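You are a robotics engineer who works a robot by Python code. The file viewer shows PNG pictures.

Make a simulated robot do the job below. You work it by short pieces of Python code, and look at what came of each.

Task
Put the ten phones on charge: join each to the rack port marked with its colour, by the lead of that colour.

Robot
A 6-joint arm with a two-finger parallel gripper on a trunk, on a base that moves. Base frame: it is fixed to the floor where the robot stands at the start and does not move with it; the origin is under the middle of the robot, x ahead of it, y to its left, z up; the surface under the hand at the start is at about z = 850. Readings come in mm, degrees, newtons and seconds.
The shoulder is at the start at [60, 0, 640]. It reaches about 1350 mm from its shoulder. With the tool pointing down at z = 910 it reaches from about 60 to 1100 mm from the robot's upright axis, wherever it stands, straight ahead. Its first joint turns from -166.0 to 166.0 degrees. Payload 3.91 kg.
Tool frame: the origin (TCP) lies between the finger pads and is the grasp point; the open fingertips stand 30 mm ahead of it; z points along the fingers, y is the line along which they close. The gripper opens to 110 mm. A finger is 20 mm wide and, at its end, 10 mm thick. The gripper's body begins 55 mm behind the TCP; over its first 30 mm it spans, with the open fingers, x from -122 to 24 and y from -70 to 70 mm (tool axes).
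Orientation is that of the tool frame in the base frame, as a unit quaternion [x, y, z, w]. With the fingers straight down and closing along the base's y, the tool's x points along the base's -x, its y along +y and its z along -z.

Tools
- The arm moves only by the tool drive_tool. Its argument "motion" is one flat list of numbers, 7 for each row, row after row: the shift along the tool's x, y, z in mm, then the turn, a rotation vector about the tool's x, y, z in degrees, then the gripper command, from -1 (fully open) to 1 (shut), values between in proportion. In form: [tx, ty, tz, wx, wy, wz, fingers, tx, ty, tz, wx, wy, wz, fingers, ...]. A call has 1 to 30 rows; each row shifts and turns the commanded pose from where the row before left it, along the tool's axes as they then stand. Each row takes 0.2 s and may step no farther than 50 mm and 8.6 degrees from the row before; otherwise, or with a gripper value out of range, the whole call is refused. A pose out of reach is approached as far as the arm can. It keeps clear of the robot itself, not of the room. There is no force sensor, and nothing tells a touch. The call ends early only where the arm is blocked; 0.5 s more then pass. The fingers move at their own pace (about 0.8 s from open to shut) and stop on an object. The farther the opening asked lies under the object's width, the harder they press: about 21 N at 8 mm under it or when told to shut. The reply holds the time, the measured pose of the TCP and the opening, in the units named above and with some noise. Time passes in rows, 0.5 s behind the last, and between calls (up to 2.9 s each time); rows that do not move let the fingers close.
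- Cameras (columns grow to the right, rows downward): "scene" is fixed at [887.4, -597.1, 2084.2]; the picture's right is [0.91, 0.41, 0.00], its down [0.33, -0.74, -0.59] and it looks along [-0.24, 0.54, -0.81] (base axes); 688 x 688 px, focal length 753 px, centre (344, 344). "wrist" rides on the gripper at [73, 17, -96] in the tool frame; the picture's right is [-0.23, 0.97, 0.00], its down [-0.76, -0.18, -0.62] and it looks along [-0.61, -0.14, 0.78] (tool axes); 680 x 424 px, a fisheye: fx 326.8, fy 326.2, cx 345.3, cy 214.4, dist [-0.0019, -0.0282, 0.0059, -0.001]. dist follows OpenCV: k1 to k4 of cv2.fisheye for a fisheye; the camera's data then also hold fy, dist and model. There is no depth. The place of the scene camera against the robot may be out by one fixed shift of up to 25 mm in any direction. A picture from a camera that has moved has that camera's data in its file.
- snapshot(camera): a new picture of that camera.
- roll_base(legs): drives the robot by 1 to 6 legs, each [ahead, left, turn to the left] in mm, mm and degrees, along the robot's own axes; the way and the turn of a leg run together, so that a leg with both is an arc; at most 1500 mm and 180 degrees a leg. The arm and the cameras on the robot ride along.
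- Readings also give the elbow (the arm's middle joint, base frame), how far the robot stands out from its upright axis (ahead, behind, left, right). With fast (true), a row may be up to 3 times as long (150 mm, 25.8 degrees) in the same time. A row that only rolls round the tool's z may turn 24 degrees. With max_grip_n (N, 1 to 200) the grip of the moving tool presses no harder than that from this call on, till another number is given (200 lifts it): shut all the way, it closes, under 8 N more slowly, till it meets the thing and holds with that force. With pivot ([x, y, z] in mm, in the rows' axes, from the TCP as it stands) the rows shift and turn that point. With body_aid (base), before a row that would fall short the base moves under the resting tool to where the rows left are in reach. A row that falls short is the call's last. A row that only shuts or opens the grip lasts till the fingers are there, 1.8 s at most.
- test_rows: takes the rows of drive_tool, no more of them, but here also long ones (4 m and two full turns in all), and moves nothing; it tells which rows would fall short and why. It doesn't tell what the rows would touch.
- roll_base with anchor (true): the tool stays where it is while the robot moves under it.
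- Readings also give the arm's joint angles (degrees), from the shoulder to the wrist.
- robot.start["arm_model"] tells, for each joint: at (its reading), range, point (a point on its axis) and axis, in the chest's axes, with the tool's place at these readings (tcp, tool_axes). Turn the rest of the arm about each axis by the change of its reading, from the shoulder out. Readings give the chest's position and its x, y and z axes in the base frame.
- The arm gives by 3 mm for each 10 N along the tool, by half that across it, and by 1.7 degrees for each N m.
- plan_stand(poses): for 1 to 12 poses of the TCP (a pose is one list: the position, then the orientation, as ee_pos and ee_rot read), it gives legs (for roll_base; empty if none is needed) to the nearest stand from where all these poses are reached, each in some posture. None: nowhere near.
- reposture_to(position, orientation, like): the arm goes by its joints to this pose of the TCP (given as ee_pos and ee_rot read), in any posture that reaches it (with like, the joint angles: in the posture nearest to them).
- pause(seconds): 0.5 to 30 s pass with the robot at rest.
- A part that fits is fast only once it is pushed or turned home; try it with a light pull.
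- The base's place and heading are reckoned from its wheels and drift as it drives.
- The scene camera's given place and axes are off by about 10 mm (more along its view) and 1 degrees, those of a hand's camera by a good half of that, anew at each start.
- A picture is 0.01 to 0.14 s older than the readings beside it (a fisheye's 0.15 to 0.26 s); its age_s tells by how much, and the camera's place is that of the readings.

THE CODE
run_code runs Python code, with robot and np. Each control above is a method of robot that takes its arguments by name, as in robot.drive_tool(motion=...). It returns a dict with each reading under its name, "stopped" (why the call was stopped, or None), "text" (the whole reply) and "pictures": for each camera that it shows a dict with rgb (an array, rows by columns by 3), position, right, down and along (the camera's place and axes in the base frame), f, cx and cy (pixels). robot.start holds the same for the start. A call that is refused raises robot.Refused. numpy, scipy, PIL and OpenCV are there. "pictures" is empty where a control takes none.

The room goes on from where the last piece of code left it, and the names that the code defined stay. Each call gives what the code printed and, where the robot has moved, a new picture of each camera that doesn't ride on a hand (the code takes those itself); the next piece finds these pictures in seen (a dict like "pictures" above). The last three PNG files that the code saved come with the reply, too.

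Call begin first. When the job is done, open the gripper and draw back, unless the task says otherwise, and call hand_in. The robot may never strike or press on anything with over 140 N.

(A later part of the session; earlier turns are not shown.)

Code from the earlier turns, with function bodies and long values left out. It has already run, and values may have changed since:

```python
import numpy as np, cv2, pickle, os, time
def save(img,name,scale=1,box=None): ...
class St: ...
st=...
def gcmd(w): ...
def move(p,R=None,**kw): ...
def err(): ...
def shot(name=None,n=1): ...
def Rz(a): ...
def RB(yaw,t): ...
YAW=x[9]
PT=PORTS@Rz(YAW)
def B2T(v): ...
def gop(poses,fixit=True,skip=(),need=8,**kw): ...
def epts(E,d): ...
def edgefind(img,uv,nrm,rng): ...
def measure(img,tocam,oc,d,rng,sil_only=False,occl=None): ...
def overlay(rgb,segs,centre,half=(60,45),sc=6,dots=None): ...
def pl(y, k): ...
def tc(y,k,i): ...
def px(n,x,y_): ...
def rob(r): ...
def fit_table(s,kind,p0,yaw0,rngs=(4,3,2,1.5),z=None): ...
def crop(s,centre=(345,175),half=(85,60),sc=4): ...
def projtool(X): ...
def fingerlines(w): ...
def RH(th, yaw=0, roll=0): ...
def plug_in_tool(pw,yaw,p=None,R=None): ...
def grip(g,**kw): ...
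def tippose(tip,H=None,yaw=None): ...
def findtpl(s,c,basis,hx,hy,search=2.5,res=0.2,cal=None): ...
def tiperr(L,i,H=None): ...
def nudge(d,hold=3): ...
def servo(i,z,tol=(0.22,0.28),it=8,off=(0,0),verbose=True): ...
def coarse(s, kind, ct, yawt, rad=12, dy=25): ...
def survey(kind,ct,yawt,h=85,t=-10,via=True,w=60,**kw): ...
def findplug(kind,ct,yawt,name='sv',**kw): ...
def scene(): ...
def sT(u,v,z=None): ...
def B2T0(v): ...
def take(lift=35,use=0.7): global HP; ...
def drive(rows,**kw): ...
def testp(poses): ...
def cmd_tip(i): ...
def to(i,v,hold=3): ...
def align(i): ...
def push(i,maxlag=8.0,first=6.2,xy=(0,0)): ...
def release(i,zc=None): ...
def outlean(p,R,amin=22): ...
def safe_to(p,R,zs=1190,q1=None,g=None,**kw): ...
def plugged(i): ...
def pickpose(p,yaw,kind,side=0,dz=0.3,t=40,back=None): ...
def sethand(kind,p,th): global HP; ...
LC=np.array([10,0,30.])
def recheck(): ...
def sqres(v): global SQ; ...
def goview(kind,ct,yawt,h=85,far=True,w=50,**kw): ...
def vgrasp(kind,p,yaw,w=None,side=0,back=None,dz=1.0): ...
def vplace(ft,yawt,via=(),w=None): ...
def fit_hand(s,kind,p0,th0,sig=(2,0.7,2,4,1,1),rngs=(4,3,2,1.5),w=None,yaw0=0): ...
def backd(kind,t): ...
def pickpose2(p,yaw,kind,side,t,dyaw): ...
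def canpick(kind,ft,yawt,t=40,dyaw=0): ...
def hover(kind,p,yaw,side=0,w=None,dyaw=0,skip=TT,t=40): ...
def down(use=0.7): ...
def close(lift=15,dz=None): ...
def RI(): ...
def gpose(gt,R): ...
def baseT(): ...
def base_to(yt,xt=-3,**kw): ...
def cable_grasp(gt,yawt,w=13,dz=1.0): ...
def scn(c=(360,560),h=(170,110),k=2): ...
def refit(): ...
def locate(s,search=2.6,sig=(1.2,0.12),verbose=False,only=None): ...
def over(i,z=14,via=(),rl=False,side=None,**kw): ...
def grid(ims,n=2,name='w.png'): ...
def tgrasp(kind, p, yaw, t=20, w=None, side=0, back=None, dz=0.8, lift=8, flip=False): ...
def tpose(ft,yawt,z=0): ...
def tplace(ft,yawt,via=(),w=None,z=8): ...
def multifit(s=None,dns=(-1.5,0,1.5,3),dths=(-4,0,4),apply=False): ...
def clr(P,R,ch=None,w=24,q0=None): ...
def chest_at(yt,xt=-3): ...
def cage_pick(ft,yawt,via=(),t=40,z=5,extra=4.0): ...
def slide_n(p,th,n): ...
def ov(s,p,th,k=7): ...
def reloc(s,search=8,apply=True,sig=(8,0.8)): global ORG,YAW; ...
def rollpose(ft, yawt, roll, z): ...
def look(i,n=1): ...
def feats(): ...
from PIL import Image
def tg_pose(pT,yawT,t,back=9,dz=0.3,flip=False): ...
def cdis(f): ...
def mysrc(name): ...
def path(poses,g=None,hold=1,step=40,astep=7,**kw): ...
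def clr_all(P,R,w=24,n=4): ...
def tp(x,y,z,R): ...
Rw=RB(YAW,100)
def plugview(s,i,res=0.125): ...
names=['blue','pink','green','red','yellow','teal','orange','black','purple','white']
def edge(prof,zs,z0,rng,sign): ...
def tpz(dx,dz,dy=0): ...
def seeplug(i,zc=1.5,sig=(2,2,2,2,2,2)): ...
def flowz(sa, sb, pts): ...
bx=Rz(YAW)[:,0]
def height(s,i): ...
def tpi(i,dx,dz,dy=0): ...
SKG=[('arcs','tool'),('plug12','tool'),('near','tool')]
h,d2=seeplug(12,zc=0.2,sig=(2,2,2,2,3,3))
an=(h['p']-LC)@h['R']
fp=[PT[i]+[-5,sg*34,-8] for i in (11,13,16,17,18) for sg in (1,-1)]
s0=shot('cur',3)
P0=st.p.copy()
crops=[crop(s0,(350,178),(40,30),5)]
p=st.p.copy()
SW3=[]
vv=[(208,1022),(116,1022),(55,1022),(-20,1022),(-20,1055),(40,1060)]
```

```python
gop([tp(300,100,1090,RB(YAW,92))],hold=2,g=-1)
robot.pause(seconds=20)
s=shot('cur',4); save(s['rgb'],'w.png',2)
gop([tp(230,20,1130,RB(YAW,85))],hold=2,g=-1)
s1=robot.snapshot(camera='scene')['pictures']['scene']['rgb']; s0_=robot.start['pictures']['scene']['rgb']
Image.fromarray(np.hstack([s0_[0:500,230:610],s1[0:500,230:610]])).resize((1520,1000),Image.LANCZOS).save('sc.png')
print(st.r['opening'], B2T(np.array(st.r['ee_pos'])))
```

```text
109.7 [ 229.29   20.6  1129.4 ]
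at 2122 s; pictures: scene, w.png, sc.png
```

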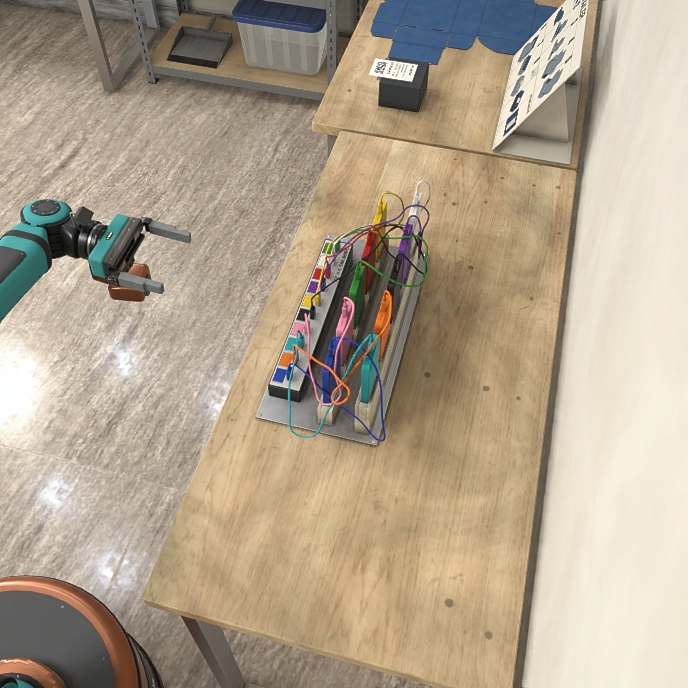

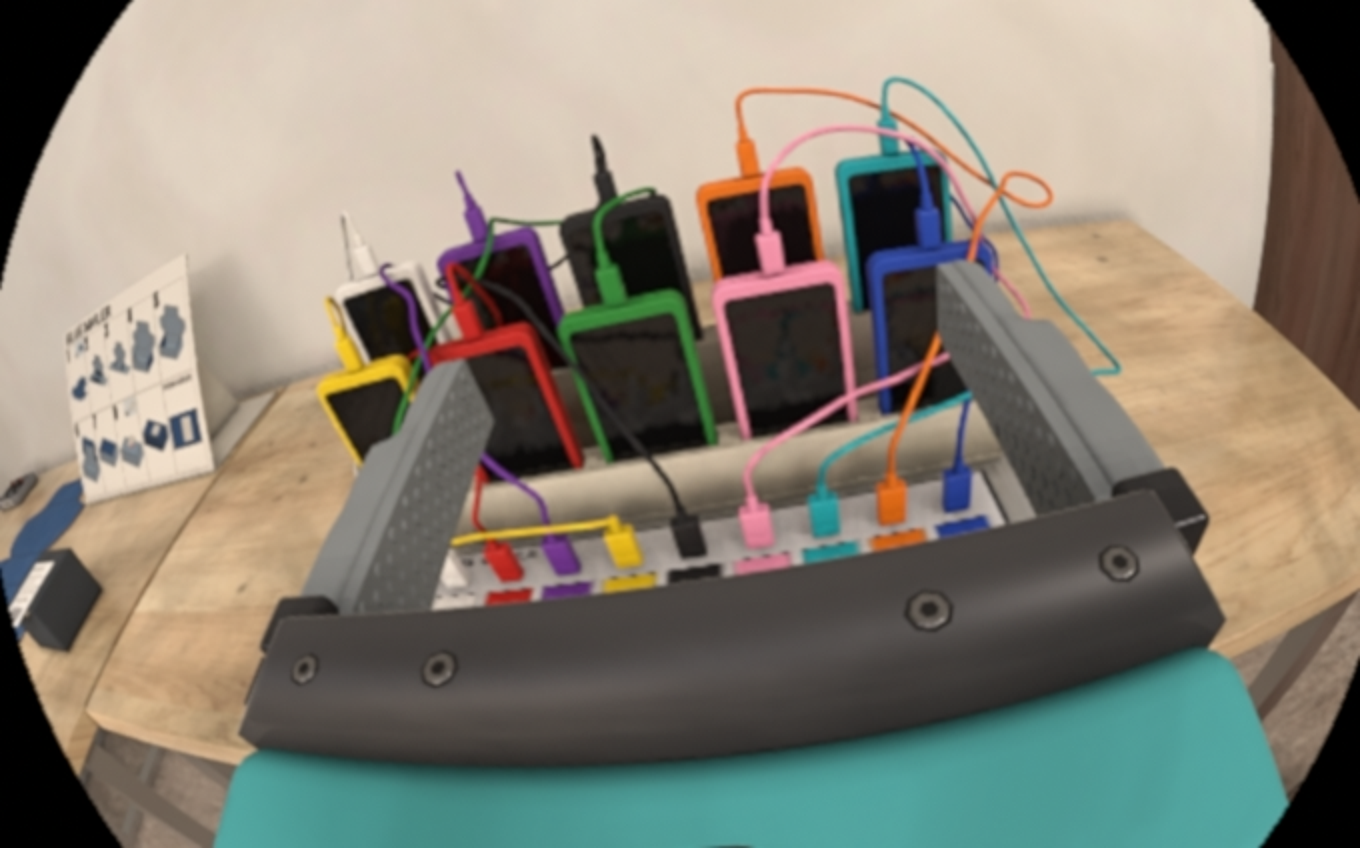

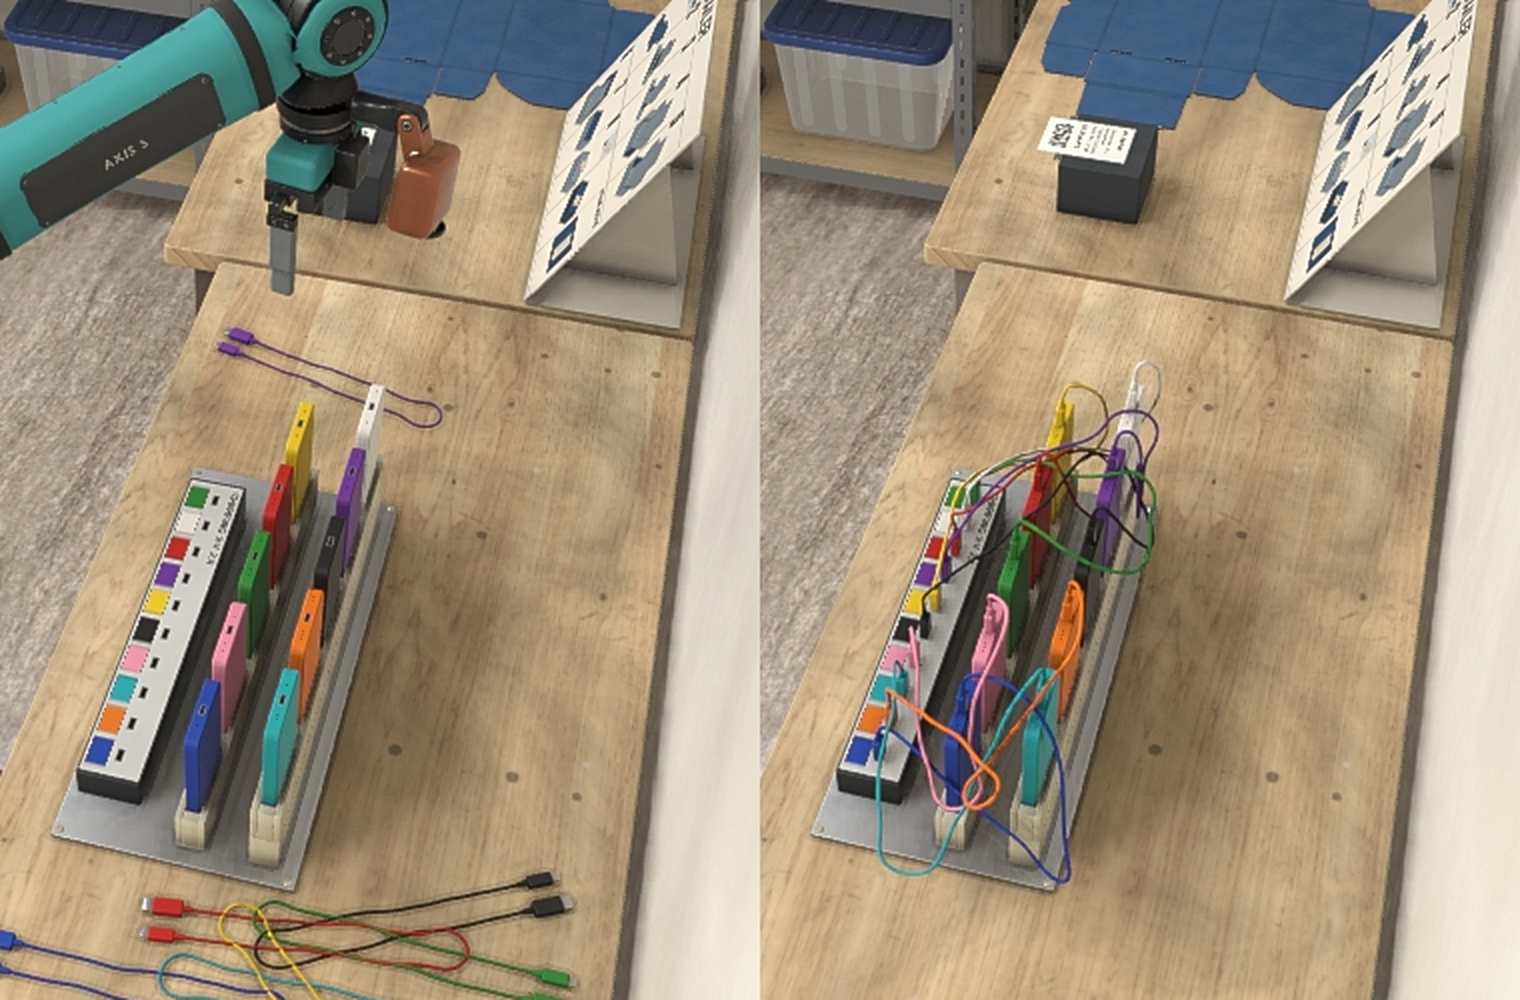

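Request:
hand_in()

```text
Handed in.
```

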